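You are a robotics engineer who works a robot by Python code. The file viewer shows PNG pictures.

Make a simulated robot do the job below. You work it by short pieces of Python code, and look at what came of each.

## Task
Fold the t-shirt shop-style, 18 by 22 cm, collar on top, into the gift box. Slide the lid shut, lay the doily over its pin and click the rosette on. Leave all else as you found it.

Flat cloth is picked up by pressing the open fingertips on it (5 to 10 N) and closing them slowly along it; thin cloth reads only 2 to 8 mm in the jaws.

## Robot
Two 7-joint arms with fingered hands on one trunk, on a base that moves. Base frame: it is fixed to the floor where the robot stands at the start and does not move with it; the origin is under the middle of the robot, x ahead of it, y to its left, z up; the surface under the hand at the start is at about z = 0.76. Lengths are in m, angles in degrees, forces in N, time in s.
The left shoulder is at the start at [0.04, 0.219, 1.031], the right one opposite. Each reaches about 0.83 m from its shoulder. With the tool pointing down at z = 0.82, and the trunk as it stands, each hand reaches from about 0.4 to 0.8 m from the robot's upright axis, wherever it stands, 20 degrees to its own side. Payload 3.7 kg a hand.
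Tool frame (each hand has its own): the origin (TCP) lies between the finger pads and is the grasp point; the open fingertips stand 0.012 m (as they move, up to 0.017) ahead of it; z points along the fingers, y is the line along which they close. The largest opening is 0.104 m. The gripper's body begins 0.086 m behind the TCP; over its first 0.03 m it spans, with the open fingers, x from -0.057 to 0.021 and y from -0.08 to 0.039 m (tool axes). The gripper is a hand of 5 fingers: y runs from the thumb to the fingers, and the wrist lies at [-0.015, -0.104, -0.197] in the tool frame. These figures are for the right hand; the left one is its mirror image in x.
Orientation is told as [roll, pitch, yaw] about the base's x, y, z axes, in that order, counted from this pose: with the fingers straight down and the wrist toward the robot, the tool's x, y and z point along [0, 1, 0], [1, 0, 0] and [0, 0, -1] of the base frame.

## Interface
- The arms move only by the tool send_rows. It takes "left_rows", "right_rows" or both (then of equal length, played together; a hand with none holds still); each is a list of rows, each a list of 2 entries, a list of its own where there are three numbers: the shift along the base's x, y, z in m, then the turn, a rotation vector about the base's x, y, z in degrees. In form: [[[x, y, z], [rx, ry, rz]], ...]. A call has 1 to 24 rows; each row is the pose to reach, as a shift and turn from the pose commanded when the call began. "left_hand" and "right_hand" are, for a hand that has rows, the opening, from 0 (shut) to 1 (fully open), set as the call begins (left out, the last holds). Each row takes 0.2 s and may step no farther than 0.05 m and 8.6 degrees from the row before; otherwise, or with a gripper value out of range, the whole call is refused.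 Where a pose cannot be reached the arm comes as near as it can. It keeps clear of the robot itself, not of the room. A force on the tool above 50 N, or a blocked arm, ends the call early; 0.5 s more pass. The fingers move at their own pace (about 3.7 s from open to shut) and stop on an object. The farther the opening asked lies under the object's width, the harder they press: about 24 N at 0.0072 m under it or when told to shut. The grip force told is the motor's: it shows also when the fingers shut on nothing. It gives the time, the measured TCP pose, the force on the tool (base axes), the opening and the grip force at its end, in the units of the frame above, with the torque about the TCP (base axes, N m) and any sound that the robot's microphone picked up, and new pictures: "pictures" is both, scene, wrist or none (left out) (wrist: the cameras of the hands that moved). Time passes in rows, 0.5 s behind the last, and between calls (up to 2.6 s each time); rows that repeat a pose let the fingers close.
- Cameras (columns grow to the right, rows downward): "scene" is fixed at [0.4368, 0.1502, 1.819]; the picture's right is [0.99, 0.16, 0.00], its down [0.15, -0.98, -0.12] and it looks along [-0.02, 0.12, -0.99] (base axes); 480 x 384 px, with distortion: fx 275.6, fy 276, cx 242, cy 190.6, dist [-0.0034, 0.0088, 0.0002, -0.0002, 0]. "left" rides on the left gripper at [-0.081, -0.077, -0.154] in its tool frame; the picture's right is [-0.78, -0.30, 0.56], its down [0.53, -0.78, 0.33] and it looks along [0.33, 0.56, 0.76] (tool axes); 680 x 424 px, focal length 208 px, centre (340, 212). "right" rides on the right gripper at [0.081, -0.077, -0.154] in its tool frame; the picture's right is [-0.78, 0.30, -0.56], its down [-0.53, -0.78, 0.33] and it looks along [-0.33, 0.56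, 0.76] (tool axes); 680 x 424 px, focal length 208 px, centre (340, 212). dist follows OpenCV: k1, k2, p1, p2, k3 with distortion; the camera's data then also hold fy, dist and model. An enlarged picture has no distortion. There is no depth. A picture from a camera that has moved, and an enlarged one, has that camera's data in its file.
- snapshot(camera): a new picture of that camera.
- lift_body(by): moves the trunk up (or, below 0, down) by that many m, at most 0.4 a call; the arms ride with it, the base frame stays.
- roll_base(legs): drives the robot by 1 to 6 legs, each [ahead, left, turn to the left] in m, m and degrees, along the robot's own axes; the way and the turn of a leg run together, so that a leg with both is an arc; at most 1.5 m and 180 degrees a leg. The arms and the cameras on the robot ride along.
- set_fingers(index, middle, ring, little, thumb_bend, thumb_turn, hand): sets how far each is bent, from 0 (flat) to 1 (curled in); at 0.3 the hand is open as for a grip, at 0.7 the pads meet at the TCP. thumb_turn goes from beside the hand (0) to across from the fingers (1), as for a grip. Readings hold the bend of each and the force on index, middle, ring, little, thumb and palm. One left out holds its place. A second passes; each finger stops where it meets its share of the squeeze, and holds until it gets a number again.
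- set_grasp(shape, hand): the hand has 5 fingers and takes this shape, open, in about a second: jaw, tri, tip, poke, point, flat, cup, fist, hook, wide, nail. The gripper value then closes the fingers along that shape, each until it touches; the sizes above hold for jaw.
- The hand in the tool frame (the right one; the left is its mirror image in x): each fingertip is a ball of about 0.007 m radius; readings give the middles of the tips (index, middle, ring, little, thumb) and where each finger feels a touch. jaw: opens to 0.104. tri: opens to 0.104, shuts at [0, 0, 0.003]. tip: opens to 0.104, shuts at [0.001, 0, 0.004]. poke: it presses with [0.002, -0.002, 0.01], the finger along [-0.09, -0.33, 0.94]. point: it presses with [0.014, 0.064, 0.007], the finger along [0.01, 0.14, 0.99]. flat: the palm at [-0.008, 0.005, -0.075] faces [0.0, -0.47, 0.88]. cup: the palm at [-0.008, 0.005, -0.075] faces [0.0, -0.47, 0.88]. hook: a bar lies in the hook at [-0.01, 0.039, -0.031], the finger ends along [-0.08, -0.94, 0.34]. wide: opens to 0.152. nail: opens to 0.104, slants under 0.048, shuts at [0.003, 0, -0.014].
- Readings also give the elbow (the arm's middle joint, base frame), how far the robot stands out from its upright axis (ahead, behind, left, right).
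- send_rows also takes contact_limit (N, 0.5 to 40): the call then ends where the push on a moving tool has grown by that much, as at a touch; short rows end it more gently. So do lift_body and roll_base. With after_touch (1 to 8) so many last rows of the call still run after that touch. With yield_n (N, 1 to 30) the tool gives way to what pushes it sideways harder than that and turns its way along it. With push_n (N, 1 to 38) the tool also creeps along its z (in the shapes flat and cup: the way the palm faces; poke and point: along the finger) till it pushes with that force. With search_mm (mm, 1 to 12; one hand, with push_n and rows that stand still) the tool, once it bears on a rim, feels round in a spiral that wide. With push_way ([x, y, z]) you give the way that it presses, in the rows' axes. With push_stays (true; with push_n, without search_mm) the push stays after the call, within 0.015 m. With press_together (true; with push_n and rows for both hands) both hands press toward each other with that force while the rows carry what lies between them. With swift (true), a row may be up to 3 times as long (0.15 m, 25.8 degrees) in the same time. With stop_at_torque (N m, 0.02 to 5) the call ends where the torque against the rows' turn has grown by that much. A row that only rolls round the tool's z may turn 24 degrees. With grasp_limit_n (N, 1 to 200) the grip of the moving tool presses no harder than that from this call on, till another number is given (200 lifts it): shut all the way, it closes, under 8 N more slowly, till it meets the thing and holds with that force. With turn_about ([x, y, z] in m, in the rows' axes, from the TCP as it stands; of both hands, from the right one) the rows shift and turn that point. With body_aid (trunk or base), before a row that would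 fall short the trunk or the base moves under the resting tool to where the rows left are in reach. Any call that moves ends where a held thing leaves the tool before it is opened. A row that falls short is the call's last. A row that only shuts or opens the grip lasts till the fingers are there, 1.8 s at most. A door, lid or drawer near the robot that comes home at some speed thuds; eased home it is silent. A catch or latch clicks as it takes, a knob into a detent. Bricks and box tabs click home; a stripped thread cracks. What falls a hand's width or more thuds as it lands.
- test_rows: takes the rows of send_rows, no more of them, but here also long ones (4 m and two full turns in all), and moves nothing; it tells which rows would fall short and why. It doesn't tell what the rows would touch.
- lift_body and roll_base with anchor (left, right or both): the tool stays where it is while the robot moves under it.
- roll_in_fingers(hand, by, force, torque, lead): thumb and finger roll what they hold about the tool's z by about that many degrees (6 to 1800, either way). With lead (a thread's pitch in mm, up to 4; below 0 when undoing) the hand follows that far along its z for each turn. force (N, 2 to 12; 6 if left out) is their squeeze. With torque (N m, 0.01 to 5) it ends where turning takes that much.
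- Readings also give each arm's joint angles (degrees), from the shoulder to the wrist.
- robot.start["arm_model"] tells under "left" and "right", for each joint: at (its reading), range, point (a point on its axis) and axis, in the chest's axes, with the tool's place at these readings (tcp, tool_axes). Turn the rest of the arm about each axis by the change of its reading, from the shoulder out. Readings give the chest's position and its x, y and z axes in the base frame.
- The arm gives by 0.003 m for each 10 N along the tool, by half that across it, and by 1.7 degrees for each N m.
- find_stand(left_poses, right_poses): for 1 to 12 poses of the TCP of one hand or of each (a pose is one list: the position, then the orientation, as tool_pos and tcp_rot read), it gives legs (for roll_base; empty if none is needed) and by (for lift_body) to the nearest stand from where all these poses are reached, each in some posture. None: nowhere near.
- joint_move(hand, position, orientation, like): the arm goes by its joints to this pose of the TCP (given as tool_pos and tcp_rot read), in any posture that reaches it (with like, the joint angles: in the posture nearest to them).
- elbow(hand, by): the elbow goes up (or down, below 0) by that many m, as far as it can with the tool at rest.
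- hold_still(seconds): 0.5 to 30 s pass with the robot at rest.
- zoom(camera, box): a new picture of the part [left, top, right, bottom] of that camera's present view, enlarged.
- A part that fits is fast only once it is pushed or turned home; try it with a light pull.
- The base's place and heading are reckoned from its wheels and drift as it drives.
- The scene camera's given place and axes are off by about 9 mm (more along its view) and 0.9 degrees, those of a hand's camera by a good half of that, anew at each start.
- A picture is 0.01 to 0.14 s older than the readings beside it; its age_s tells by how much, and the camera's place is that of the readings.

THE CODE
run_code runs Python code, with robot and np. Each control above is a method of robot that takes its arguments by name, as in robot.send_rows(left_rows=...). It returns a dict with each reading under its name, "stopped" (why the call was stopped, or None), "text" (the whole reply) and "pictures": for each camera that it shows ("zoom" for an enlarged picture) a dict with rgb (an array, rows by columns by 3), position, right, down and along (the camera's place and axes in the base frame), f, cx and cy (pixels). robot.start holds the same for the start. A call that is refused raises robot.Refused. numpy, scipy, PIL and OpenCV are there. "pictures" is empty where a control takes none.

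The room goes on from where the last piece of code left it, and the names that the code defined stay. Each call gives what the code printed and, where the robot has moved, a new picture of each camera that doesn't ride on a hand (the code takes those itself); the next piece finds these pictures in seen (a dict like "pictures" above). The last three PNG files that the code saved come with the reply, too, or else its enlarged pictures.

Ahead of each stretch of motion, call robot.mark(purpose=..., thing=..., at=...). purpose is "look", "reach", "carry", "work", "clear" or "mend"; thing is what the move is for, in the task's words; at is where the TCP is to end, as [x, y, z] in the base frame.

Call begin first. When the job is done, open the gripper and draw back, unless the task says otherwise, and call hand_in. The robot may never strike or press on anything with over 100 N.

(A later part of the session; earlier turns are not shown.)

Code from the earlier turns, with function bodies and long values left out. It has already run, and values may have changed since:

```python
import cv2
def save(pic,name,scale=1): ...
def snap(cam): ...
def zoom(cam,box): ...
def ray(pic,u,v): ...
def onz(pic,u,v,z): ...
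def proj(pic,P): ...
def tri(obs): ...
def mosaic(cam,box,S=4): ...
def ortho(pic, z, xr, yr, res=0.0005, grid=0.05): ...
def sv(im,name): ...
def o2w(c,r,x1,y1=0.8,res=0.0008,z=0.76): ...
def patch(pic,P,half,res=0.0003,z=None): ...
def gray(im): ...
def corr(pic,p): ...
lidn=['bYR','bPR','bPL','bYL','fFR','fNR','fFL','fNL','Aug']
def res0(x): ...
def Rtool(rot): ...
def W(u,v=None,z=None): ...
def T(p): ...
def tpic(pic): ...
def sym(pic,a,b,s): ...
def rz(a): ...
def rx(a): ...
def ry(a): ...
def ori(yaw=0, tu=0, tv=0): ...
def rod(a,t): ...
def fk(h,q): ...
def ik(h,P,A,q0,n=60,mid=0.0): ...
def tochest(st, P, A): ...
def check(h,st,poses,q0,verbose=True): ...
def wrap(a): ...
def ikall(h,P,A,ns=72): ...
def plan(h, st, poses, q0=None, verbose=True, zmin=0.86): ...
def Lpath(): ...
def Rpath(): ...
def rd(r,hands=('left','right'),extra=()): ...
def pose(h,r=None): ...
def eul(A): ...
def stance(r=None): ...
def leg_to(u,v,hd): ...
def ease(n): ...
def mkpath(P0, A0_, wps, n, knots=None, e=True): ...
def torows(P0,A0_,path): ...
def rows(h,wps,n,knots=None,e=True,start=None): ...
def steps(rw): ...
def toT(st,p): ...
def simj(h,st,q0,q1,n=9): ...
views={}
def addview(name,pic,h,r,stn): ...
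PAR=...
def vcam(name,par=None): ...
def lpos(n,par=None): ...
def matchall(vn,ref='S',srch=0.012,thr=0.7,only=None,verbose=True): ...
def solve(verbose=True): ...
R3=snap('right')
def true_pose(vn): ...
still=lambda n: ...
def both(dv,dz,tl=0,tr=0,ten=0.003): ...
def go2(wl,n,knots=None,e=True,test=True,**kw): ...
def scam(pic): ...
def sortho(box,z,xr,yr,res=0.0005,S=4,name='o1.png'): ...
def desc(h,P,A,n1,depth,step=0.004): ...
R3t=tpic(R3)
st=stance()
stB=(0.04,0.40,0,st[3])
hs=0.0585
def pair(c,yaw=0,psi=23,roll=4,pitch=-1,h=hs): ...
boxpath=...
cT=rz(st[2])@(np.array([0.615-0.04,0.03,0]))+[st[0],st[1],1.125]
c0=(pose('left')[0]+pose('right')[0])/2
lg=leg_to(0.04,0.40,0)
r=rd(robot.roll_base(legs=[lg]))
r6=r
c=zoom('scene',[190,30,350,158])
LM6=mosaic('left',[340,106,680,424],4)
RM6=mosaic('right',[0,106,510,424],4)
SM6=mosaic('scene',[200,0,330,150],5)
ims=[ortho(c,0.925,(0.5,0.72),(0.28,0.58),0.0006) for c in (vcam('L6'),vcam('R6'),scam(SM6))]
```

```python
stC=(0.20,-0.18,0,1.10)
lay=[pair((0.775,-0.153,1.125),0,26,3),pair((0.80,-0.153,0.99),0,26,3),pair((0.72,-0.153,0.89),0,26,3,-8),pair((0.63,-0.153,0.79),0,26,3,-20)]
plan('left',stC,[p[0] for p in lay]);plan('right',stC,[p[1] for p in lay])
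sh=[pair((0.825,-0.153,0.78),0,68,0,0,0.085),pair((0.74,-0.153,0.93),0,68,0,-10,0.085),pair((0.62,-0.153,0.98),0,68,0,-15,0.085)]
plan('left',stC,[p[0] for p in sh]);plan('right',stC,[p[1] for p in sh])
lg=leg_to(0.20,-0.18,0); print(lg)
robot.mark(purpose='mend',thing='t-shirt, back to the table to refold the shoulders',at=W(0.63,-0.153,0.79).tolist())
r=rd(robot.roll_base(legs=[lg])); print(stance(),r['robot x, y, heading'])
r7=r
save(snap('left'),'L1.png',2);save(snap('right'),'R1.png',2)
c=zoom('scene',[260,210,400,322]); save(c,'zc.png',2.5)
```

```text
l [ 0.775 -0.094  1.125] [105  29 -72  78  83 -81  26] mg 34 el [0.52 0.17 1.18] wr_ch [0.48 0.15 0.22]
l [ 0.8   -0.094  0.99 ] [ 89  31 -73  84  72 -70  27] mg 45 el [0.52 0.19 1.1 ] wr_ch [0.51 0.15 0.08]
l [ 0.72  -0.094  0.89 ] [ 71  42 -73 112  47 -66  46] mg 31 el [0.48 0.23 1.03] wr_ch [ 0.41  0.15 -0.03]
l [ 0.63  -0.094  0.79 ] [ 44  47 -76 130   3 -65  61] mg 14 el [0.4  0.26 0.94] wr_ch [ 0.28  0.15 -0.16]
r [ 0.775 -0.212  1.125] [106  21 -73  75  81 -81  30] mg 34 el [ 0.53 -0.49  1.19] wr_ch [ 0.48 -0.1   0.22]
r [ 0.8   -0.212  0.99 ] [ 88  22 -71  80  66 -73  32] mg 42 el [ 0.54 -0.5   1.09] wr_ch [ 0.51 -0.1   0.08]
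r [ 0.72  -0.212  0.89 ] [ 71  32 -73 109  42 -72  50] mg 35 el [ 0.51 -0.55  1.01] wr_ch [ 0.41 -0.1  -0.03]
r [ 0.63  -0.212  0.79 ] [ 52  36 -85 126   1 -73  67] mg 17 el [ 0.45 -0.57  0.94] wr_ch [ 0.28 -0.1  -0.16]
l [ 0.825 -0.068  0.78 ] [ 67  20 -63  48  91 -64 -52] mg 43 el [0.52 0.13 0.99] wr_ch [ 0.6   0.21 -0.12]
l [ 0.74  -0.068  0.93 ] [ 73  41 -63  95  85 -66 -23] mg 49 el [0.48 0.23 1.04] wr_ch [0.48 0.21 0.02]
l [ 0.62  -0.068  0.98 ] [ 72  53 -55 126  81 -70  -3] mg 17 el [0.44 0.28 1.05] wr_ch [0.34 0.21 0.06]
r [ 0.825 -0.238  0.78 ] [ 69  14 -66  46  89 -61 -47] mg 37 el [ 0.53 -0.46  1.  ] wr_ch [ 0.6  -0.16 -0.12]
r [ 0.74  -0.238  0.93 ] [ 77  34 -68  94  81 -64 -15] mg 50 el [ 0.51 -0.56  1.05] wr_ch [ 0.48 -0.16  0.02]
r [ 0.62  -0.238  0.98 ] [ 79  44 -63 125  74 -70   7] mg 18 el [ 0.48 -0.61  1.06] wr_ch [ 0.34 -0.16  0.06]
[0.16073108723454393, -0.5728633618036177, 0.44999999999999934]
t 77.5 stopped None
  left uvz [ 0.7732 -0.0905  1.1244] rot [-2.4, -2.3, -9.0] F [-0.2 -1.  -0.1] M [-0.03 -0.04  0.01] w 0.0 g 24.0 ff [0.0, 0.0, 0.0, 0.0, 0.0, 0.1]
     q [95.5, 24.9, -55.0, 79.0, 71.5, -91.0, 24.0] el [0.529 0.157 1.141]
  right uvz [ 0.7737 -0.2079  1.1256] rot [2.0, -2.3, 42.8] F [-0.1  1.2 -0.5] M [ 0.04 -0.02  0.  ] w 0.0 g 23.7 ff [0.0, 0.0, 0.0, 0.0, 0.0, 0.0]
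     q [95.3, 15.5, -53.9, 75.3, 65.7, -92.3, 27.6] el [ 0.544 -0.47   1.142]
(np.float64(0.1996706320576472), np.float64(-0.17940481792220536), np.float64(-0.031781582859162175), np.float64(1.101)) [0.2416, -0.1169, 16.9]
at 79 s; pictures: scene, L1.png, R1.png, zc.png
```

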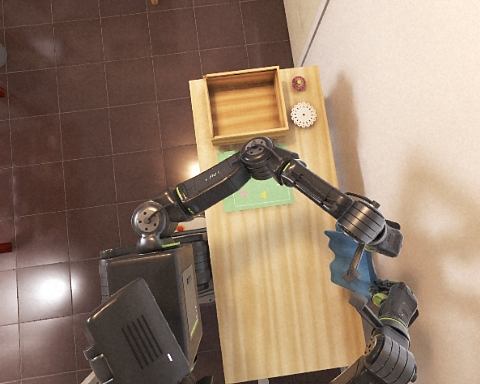

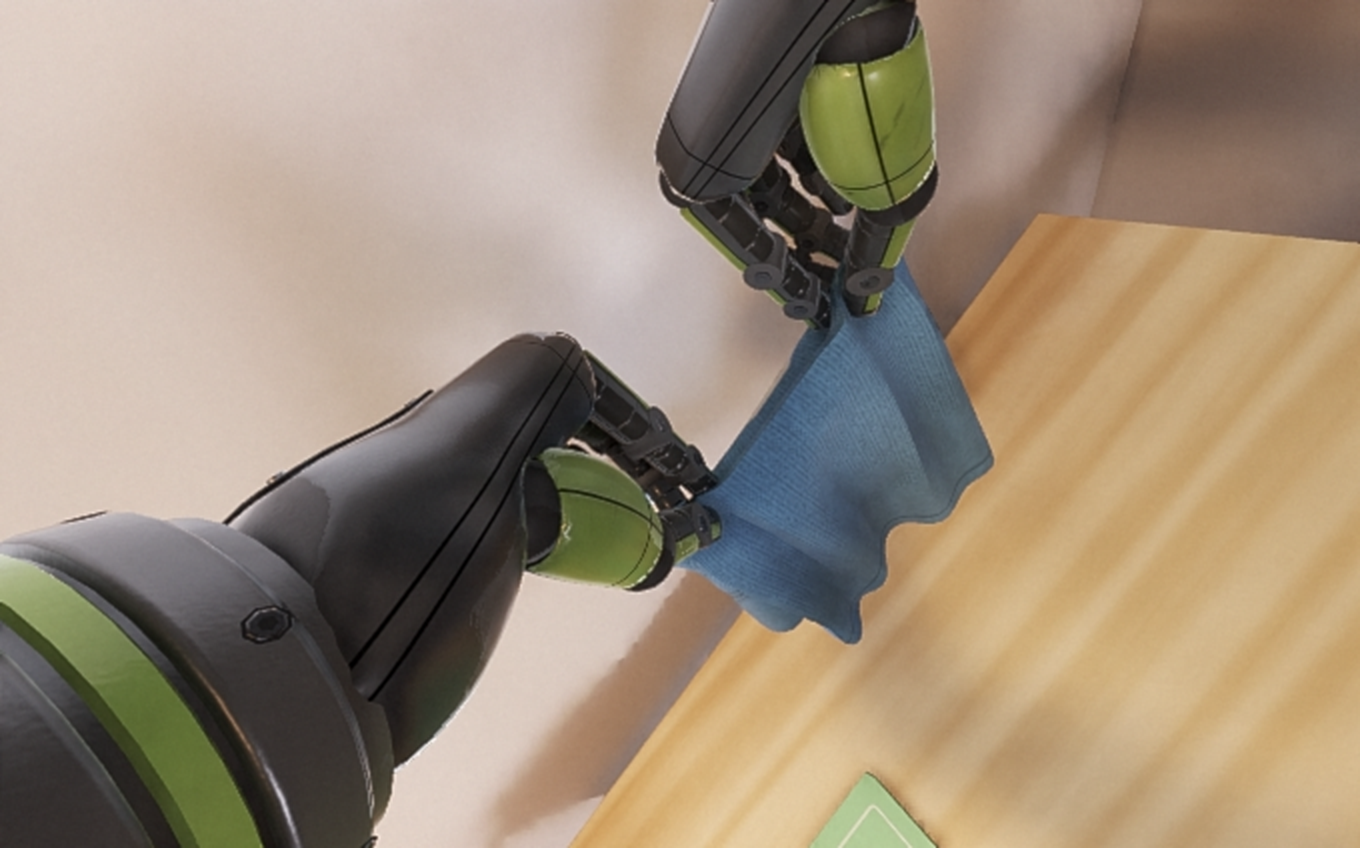

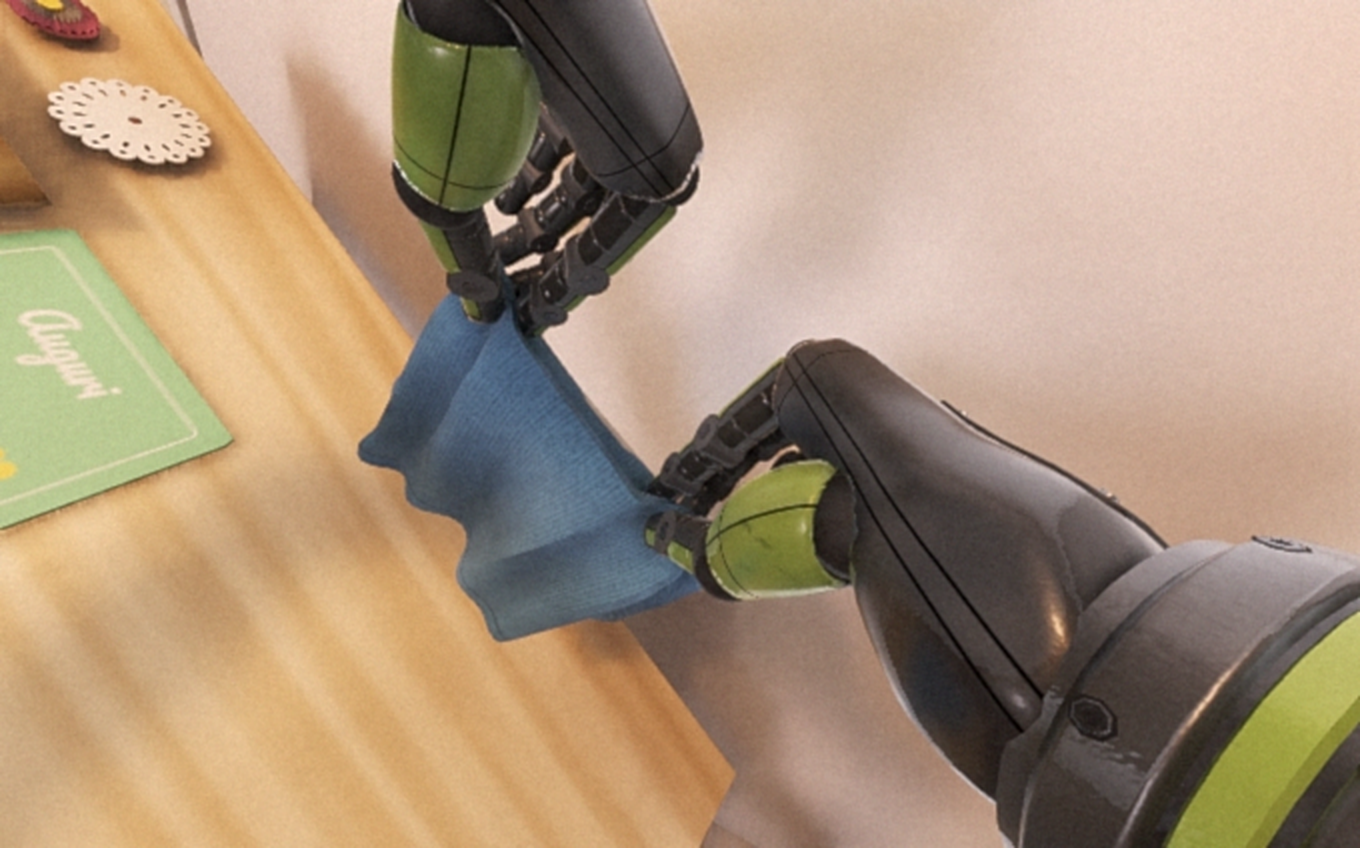

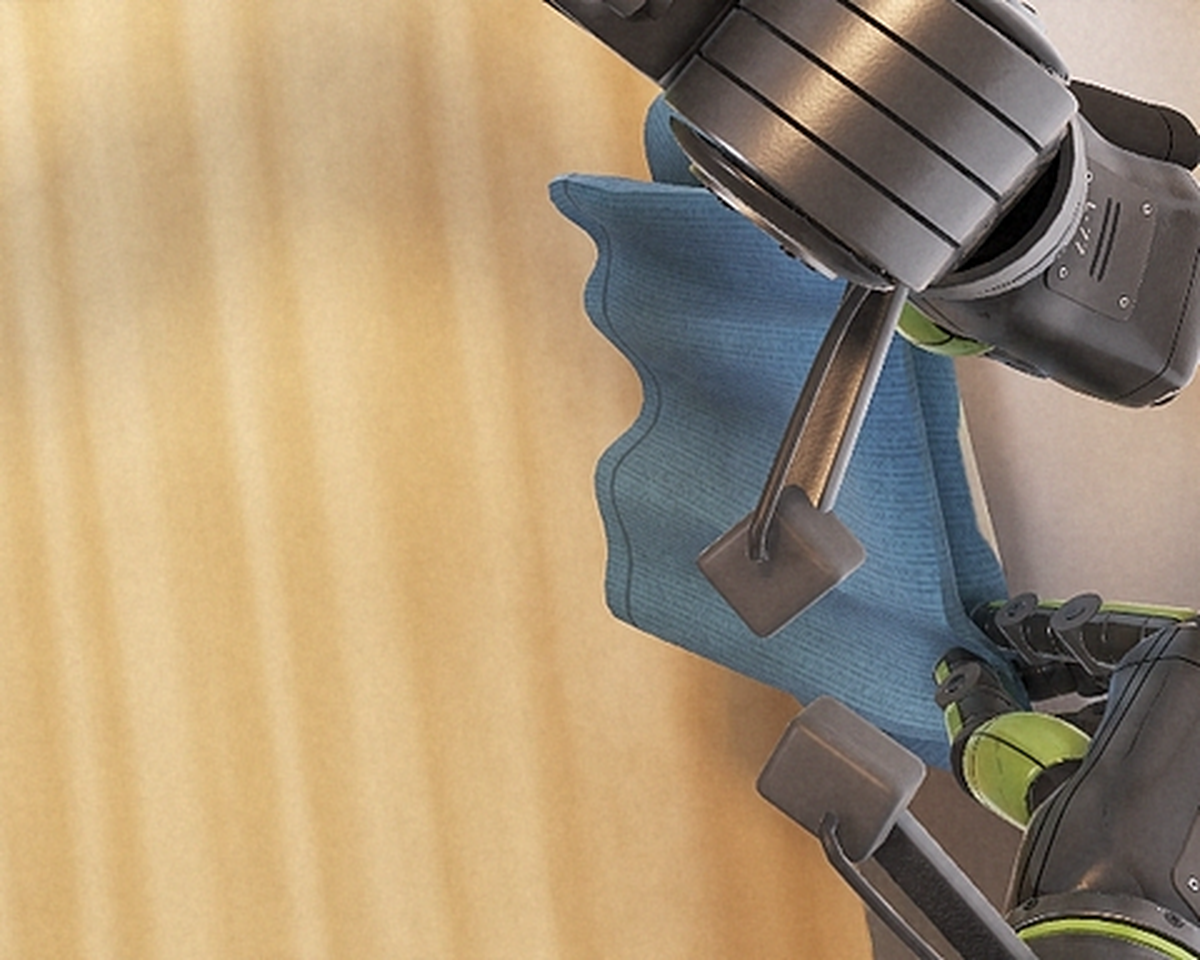

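```python
RM7=mosaic('right',[0,0,170,318],4); addview('R7',RM7,'right',r7,3)
LM7=mosaic('left',[340,318,510,424],4); addview('L7',LM7,'left',r7,3)
PAR['d3']=np.zeros(3)
for vn in('L7','R7'): matchall(vn,only=lidn,srch=0.025,thr=0.8)
solve(False); print({k:np.round(PAR[k]*1000,1) for k in('d3','e_L7','e_R7')},true_pose('L7')[0]-pose('left')[0],true_pose('R7')[0]-pose('right')[0])
v0=-0.15
wl=[pair((0.815,v0,1.05),0,26,3),pair((0.828,v0,0.99),0,26,3),pair((0.812,v0,0.964),0,26,3),pair((0.765,v0,0.936),0,26,3,-3),pair((0.70,v0,0.872),0,26,3,-9),pair((0.63,v0,0.792),0,26,3,-18)]
r=go2(wl,24,knots=[0,0.15,0.27,0.36,0.52,0.75,1])
save(snap('left'),'L1.png',2);save(snap('right'),'R1.png',2)
m=sortho([240,200,380,340],0.772,(0.5,0.9),(-0.35,0.05),0.0004)
```

```text
L7 [('fFR', 0.93, [-8.0, -2.3])]
R7 [('fFR', 0.92, [-5.8, 2.3]), ('fFL', 0.88, [-6.0, 6.5])]
{'d3': array([ 5.8,  2.6, -2.6]), 'e_L7': array([ 0.9,  0. , -0. ,  0. , -0.9, -0.4]), 'e_R7': array([-0.5,  0.1, -2.4, -5.6, -0.2,  0.2])} [ 0.0069  0.0011 -0.    ] [ 0.0052  0.0012 -0.0024]
(np.float64(0.024), np.float64(1.5)) (np.float64(0.024), np.float64(1.5))
t 84.0 stopped None
  left uvz [ 0.6304 -0.0938  0.792 ] rot [5.1, -17.2, -9.3] F [ 0.2 -0.8  0.3] M [ 0.01 -0.    0.02] w 0.0 g 24.3 ff [0.0, 0.0, 0.1, 0.1, 0.0, 0.1]
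     q [42.2, 46.1, -71.2, 129.4, 7.6, -65.9, 56.7] el [0.399 0.254 0.933]
  right uvz [ 0.6301 -0.2099  0.7922] rot [-5.1, -17.4, 43.2] F [0.3 0.5 0.6] M [-0.01 -0.02  0.01] w 0.0 g 23.8 ff [0.0, 0.0, 0.0, 0.1, 0.0, 0.1]
     q [45.3, 34.6, -75.5, 125.6, 4.6, -73.5, 58.9] el [ 0.433 -0.565  0.913]
  > left joints allow a turn about the tool's z of: [280.0, -90.0]
  > right joints allow a turn about the tool's z of: [80.0, -260.0]
at 84 s; pictures: scene, L1.png, R1.png, o1.png
```

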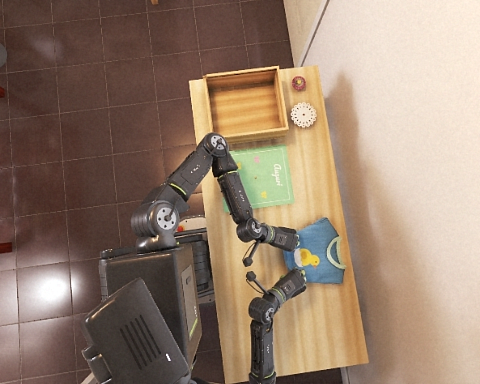

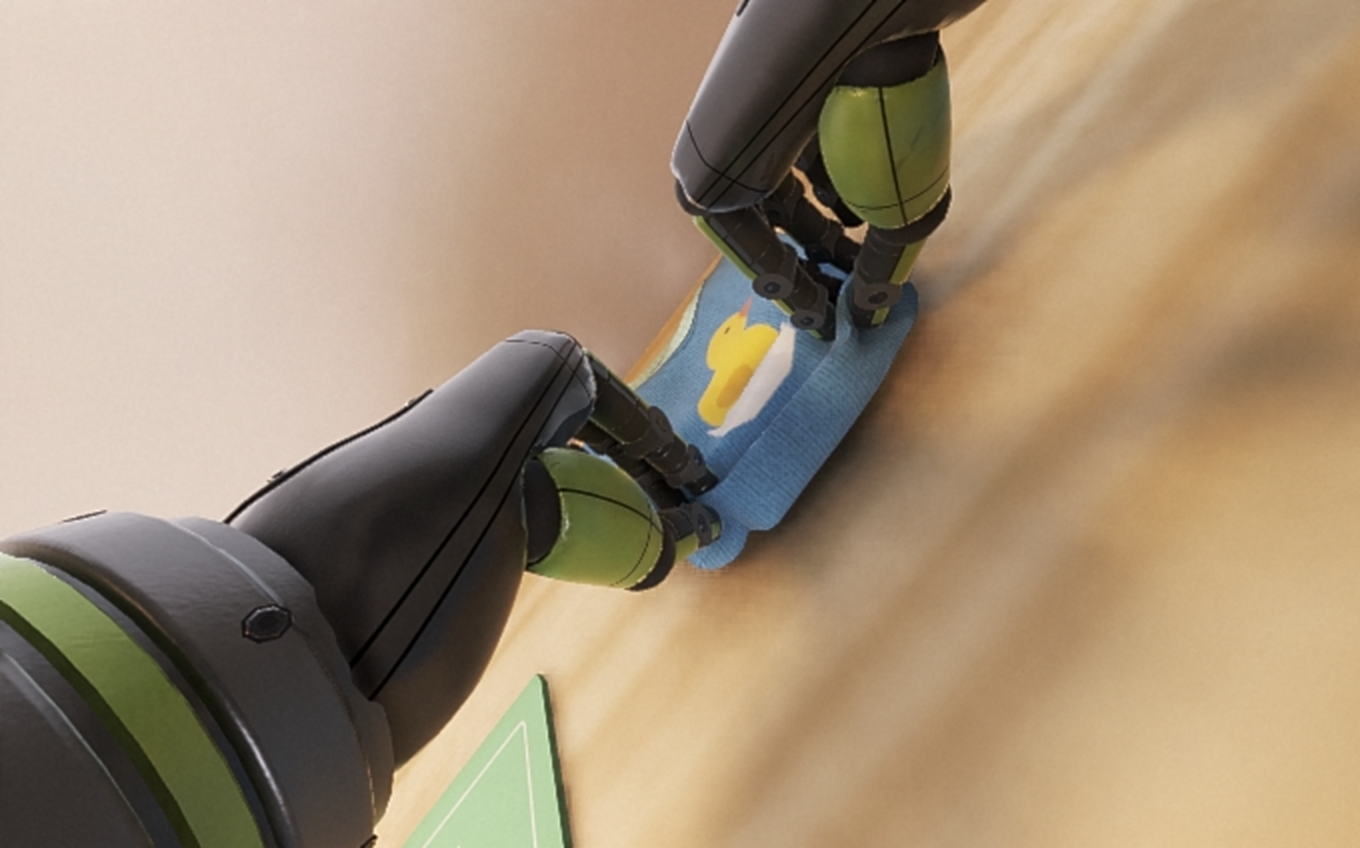

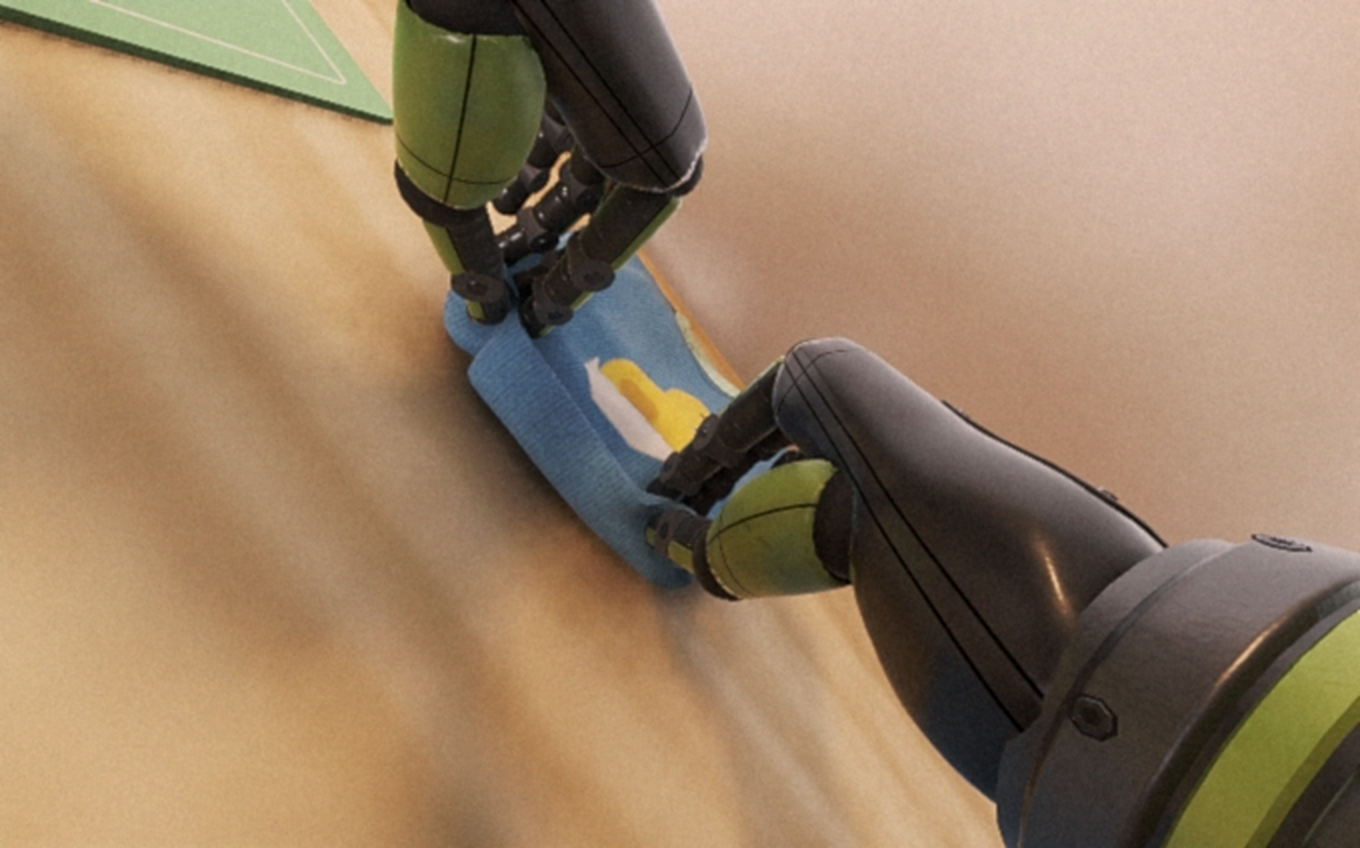

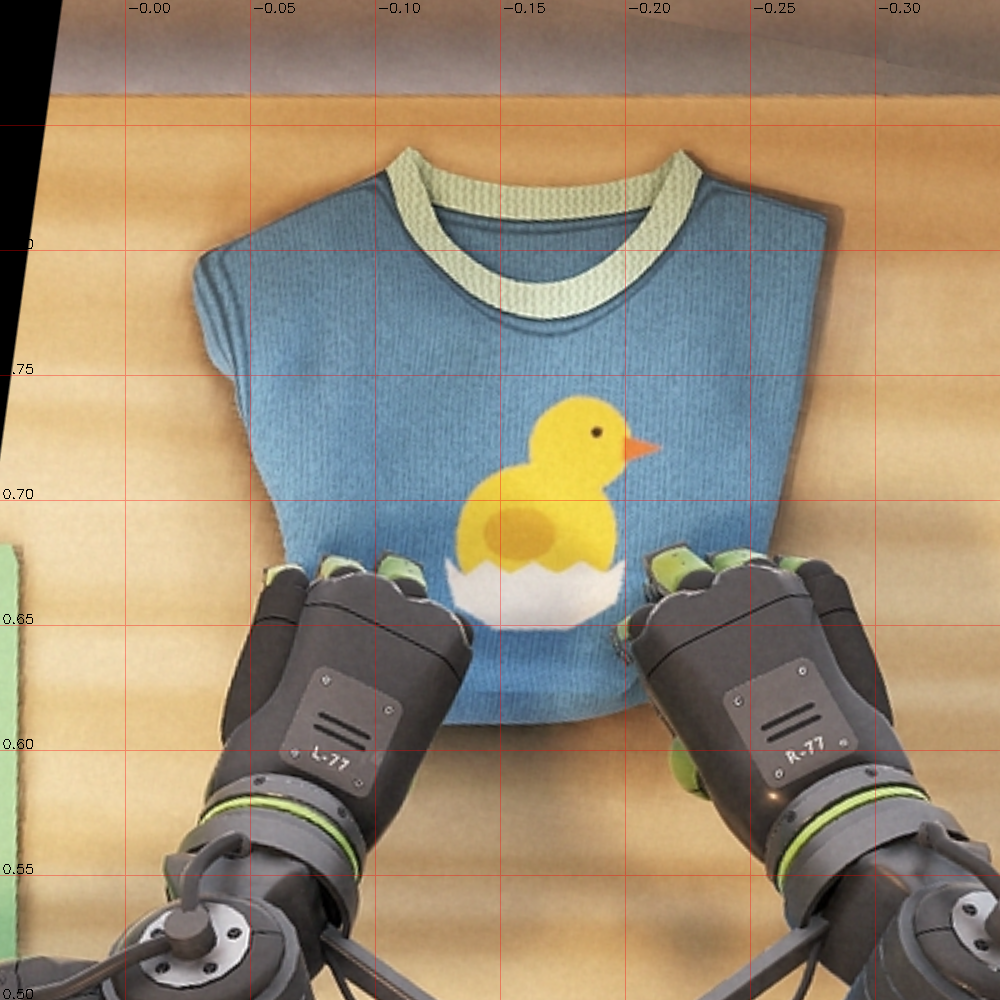

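```python
PL,AL=pose('left');PR,AR=pose('right')
lw=[(PL+[-0.012,0.002,0.028],AL),(PL+[0.02,0.01,0.085],ori(-36,-10,2)),(np.array([0.76,-0.075,0.885]),ori(-55,0,0))]
rw=[(PR+[-0.012,-0.002,0.028],AR),(PR+[0.02,-0.015,0.085],ori(36,-10,-2)),(np.array([0.76,-0.26,0.885]),ori(58,0,0))]
kn=[0,0.25,0.58,1]
lr=still(1)+rows('left',lw,13,kn); rr=still(1)+rows('right',rw,13,kn); print(steps(lr),steps(rr))
t=robot.test_rows(left_rows=lr,right_rows=rr)['text']; print(t.split('\n')[0])
if 'every row' in t:
    robot.mark(purpose='mend',thing='t-shirt, take the shoulder seams',at=W(0.807,-0.083,0.775).tolist())
    r=rd(robot.send_rows(left_rows=lr,right_rows=rr,left_hand=0.25,right_hand=0.25))
    robot.set_grasp(shape='tip',hand='left')
    r=rd(robot.set_grasp(shape='tip',hand='right'),extra=('fingertips','bend'))
    r8=r
    save(snap('left'),'L1.png',2);save(snap('right'),'R1.png',2)
    m8=sortho([240,200,380,340],0.772,(0.5,0.9),(-0.35,0.05),0.0004)
```

```text
(np.float64(0.023), np.float64(4.9)) (np.float64(0.023), np.float64(5.0))
every row is in reach
t 87.9 stopped None
  left uvz [ 0.7599 -0.075   0.8853] rot [0.2, -0.5, -38.1] F [-0.4 -0.2  0. ] M [ 0.03 -0.06  0.05] w 0.0269 g 0.0 ff [0.0, 0.0, 0.0, 0.1, 0.0, 0.1]
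     q [71.8, 36.4, -65.2, 86.8, 80.4, -65.3, -10.3] el [0.492 0.212 1.026]
  right uvz [ 0.7598 -0.2599  0.8852] rot [0.1, -0.1, 75.3] F [-0.2  0.3  0. ] M [-0.04 -0.03 -0.02] w 0.0262 g 0.1 ff [0.1, 0.1, 0.1, 0.1, 0.0, 0.1]
     q [71.2, 31.6, -63.5, 84.1, 79.6, -67.5, -12.4] el [ 0.504 -0.552  1.019]
  > left joints allow a turn about the tool's z of: [80.0, -180.0]
  > right joints allow a turn about the tool's z of: [170.0, -70.0]
t 89.8 stopped None
  left uvz [ 0.7597 -0.0749  0.885 ] rot [0.3, -0.5, -38.0] F [-0.2  0.1  0.1] M [ 0.   -0.03  0.03] w 0.0929 g 0.1 ff [0.0, 0.0, 0.1, 0.0, 0.0, 0.0]
     q [71.7, 36.5, -65.2, 86.9, 80.2, -65.2, -10.2] el [0.492 0.212 1.026]
     fingertips [[-0.0006, 0.0582, 0.0012], [0.0082, -0.0041, -0.0468], [0.0252, -0.007, -0.0548], [0.0368, -0.0086, -0.0606], [0.0005, -0.0586, 0.0025]]
     bend [0.31, 0.93, 0.95, 0.96, 0.33, 0.97]
  right uvz [ 0.7596 -0.2601  0.885 ] rot [0.0, -0.1, 75.1] F [-0.1 -0.1  0. ] M [ 0.01 -0.01  0.  ] w 0.0994 g 0.1 ff [0.0, 0.1, 0.0, 0.1, 0.1, 0.0]
     q [71.1, 31.6, -63.5, 84.2, 79.4, -67.4, -12.2] el [ 0.504 -0.552  1.019]
     fingertips [[0.0021, 0.0583, 0.0026], [-0.0088, -0.0042, -0.0445], [-0.0246, -0.0087, -0.0539], [-0.0367, -0.0088, -0.0588], [0.0, -0.059, 0.0018]]
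     bend [0.31, 0.92, 0.94, 0.94, 0.33, 0.97]
at 92 s; pictures: scene, L1.png, R1.png, o1.png
```

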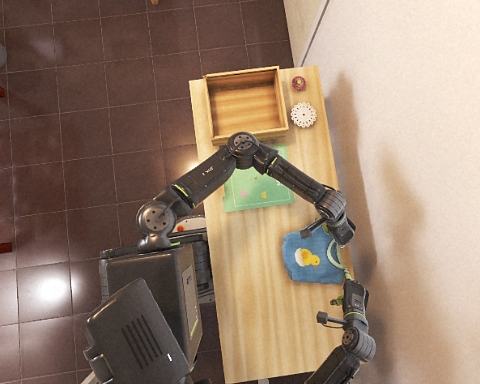

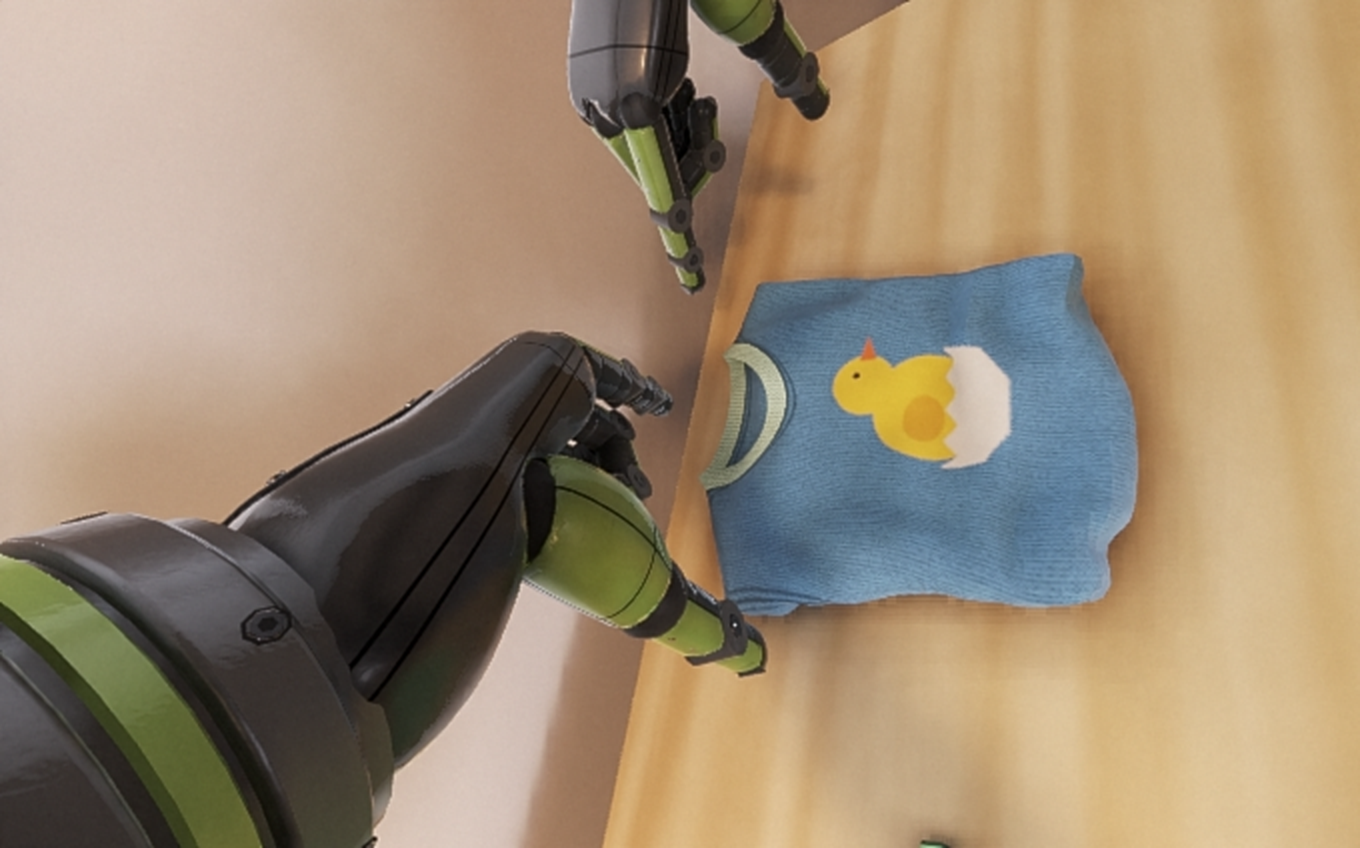

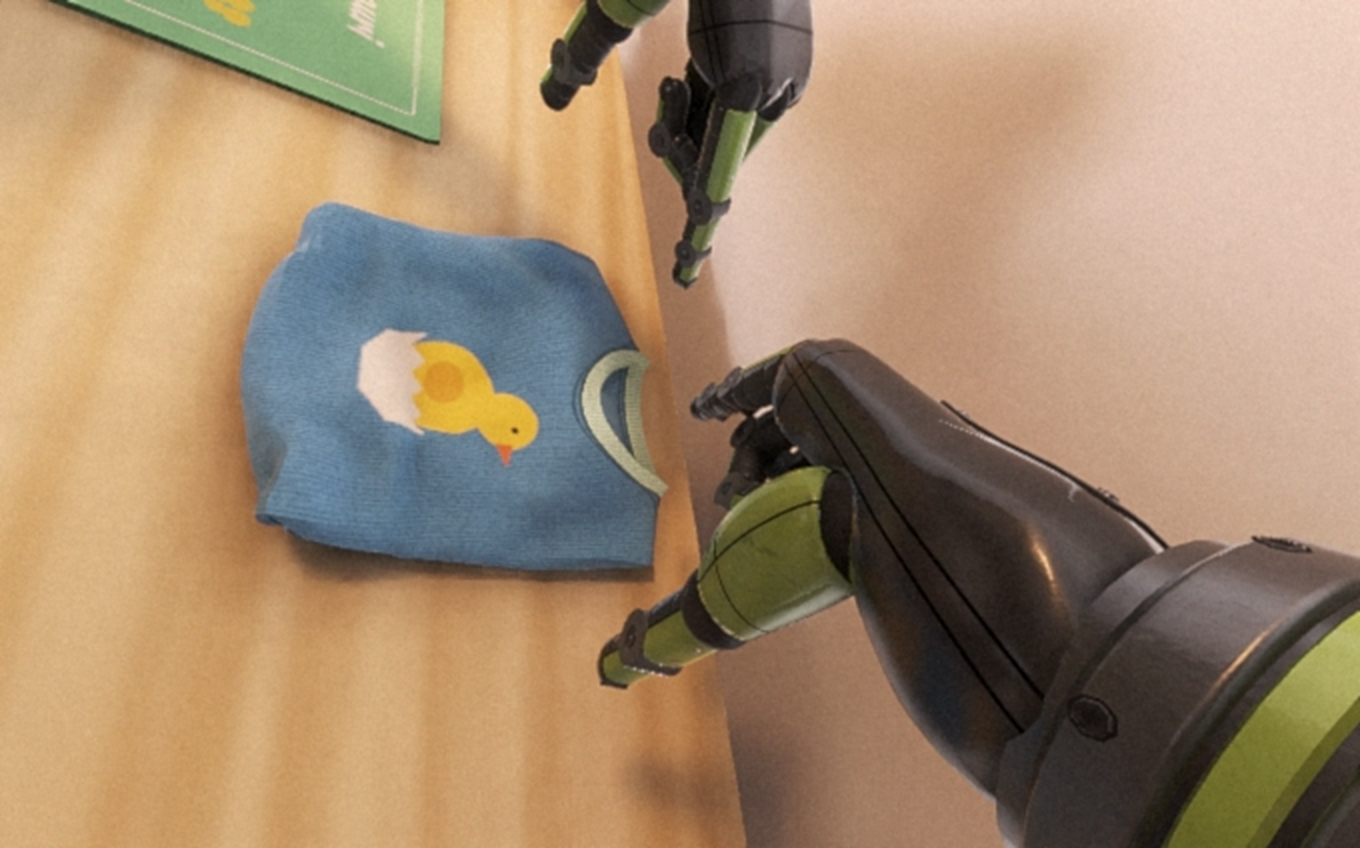

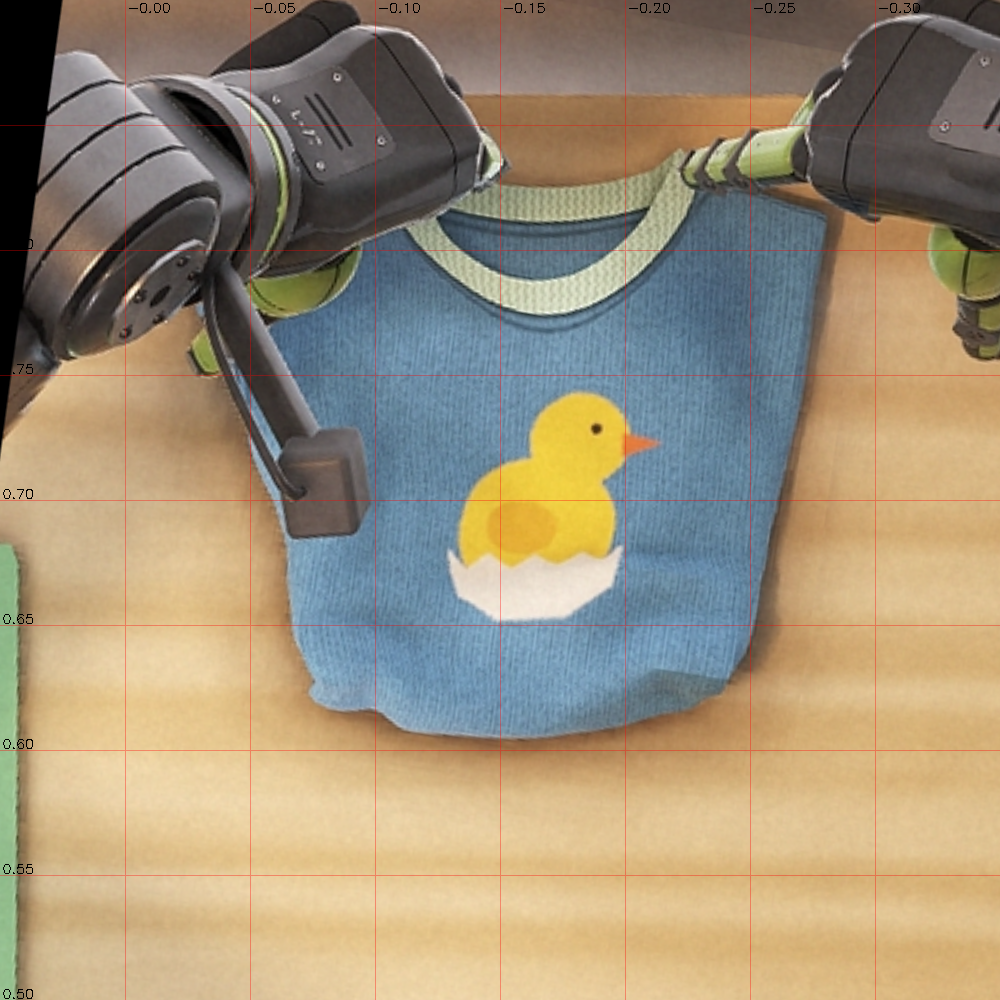

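```python
LM8=mosaic('left',[340,106,595,318],4); RM8=mosaic('right',[100,0,400,318],4)
addview('L8',LM8,'left',r8,3);addview('R8',RM8,'right',r8,3)
matchall('R8',only=lidn,thr=0.75)
SM8=mosaic('scene',[290,205,370,295],6); views['S8']=dict(pic=tpic(SM8),h=None,stn=0,pose=None,st=None)
solve(False)
for z in (0.772,):
    ims=[ortho(vcam(k),z,(0.75,0.87),(-0.30,0.0),0.00022,0.02) for k in('L8','R8','S8')]
    sv(np.vstack([ims[0],ims[1]]),'o1.png'); sv(ims[2],'o2.png')
print({k:np.round(PAR[k]*1000,1) for k in('d3','e_L8','e_R8')},true_pose('L8')[0]-pose('left')[0],true_pose('R8')[0]-pose('right')[0])
```

```text
R8 [('fFR', 0.85, [1.2, 1.8])]
{'d3': array([ 5.4,  2.3, -2.5]), 'e_L8': array([-0., -0., -0.,  0., -0., -0.]), 'e_R8': array([-0.5, -0.3, -0.4, -0.5,  0.1,  0.6])} [0.0057 0.0009 0.    ] [ 0.0047  0.0006 -0.0004]
at 95 s; pictures: o1.png, o2.png
```

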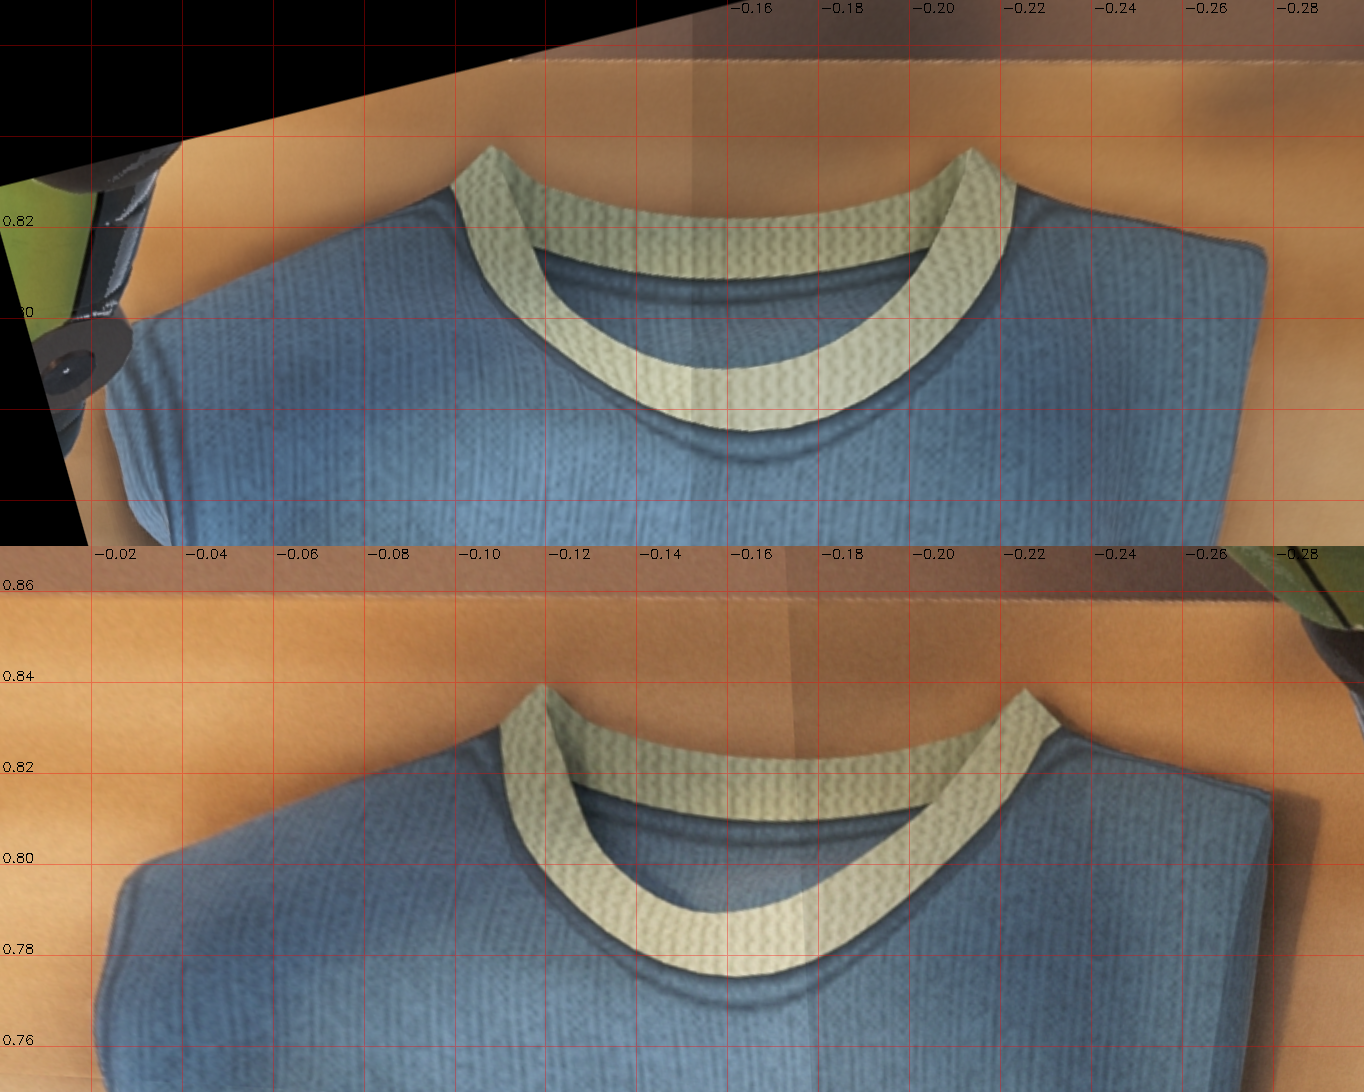

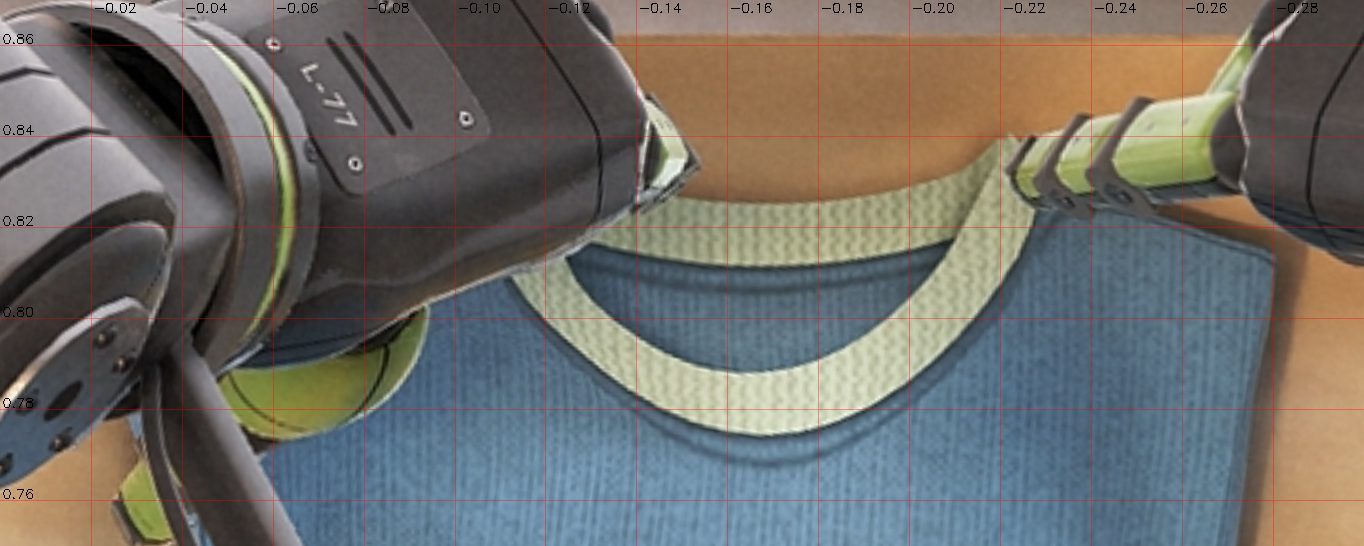

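```python
tL=(np.array([0.806,-0.082,0.800]),ori(-67,0,0)); tR=(np.array([0.808,-0.249,0.800]),ori(73,0,0))
lr=rows('left',[(tL[0]+[-0.008,0,0.035],ori(-64)),tL],13); rr=rows('right',[(tR[0]+[-0.008,0,0.035],ori(69)),tR],13)
t=robot.test_rows(left_rows=lr,right_rows=rr)['text']; print(t.split('\n')[0])
if 'every row' in t:
    r=rd(robot.send_rows(left_rows=lr,right_rows=rr,left_hand=0.26,right_hand=0.24),extra=('fingertips',))
    r9=r
    LM9=mosaic('left',[270,106,440,318],4); RM9=mosaic('right',[240,106,410,318],4)
    addview('L9',LM9,'left',r9,3);addview('R9',RM9,'right',r9,3); PAR['e_L9']=np.zeros(6);PAR['e_R9']=np.zeros(6)
    ims=[]
    for vn,h in(('L9','left'),('R9','right')):
        P,A=true_pose(vn); xr=(0.77,0.86); yr=(P[1]-0.07,P[1]+0.07); rs=0.0002
        im=ortho(vcam(vn),0.768,xr,yr,rs,0.02)
        for i in (0,4):
            q=P+A@r9[h+'_fingertips'][i]; cv2.circle(im,(int((yr[1]-q[1])/rs),int((xr[1]-q[0])/rs)),35,(255,255,0),1)
            q2=onz(vcam(vn),*proj(vcam(vn),q),0.768); cv2.circle(im,(int((yr[1]-q2[1])/rs),int((xr[1]-q2[0])/rs)),4,(0,255,255),-1)
        ims.append(im[:445,:695])
    sv(np.hstack(ims),'o1.png'); save(snap('left'),'L1.png',2);save(snap('right'),'R1.png',2)
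```

```text
every row is in reach
t 100.3 stopped None
  left uvz [ 0.8071 -0.0819  0.7999] rot [-0.2, 0.1, -50.1] F [-0.4  0.2  0.4] M [-0.01 -0.05  0.04] w 0.0267 g 0.0 ff [0.0, 0.1, 0.1, 0.1, 0.0, 0.0]
     q [67.4, 24.0, -64.1, 59.2, 88.0, -63.8, -42.3] el [0.514 0.151 0.995]
     fingertips [[0.0001, 0.02, 0.0045], [0.0082, -0.0041, -0.0468], [0.0257, -0.0071, -0.0557], [0.0355, -0.0077, -0.0621], [-0.0001, -0.0212, 0.0025]]
  right uvz [ 0.8087 -0.2485  0.7993] rot [-0.1, 0.2, 89.6] F [-0.1 -0.1 -0.3] M [ 0.03 -0.02 -0.01] w 0.0255 g 0.2 ff [0.1, 0.0, 0.0, 0.0, 0.0, 0.1]
     q [68.5, 18.2, -63.8, 53.3, 88.8, -65.7, -48.2] el [ 0.525 -0.482  0.997]
     fingertips [[0.0, 0.0189, 0.0039], [-0.0086, -0.0041, -0.047], [-0.0246, -0.0073, -0.0547], [-0.0359, -0.0078, -0.0619], [-0.0003, -0.0194, 0.0034]]
  > left joints allow a turn about the tool's z of: [30.0, -150.0]
  > right joints allow a turn about the tool's z of: [150.0, -20.0]
at 100 s; pictures: scene, o1.png, L1.png, R1.png
```

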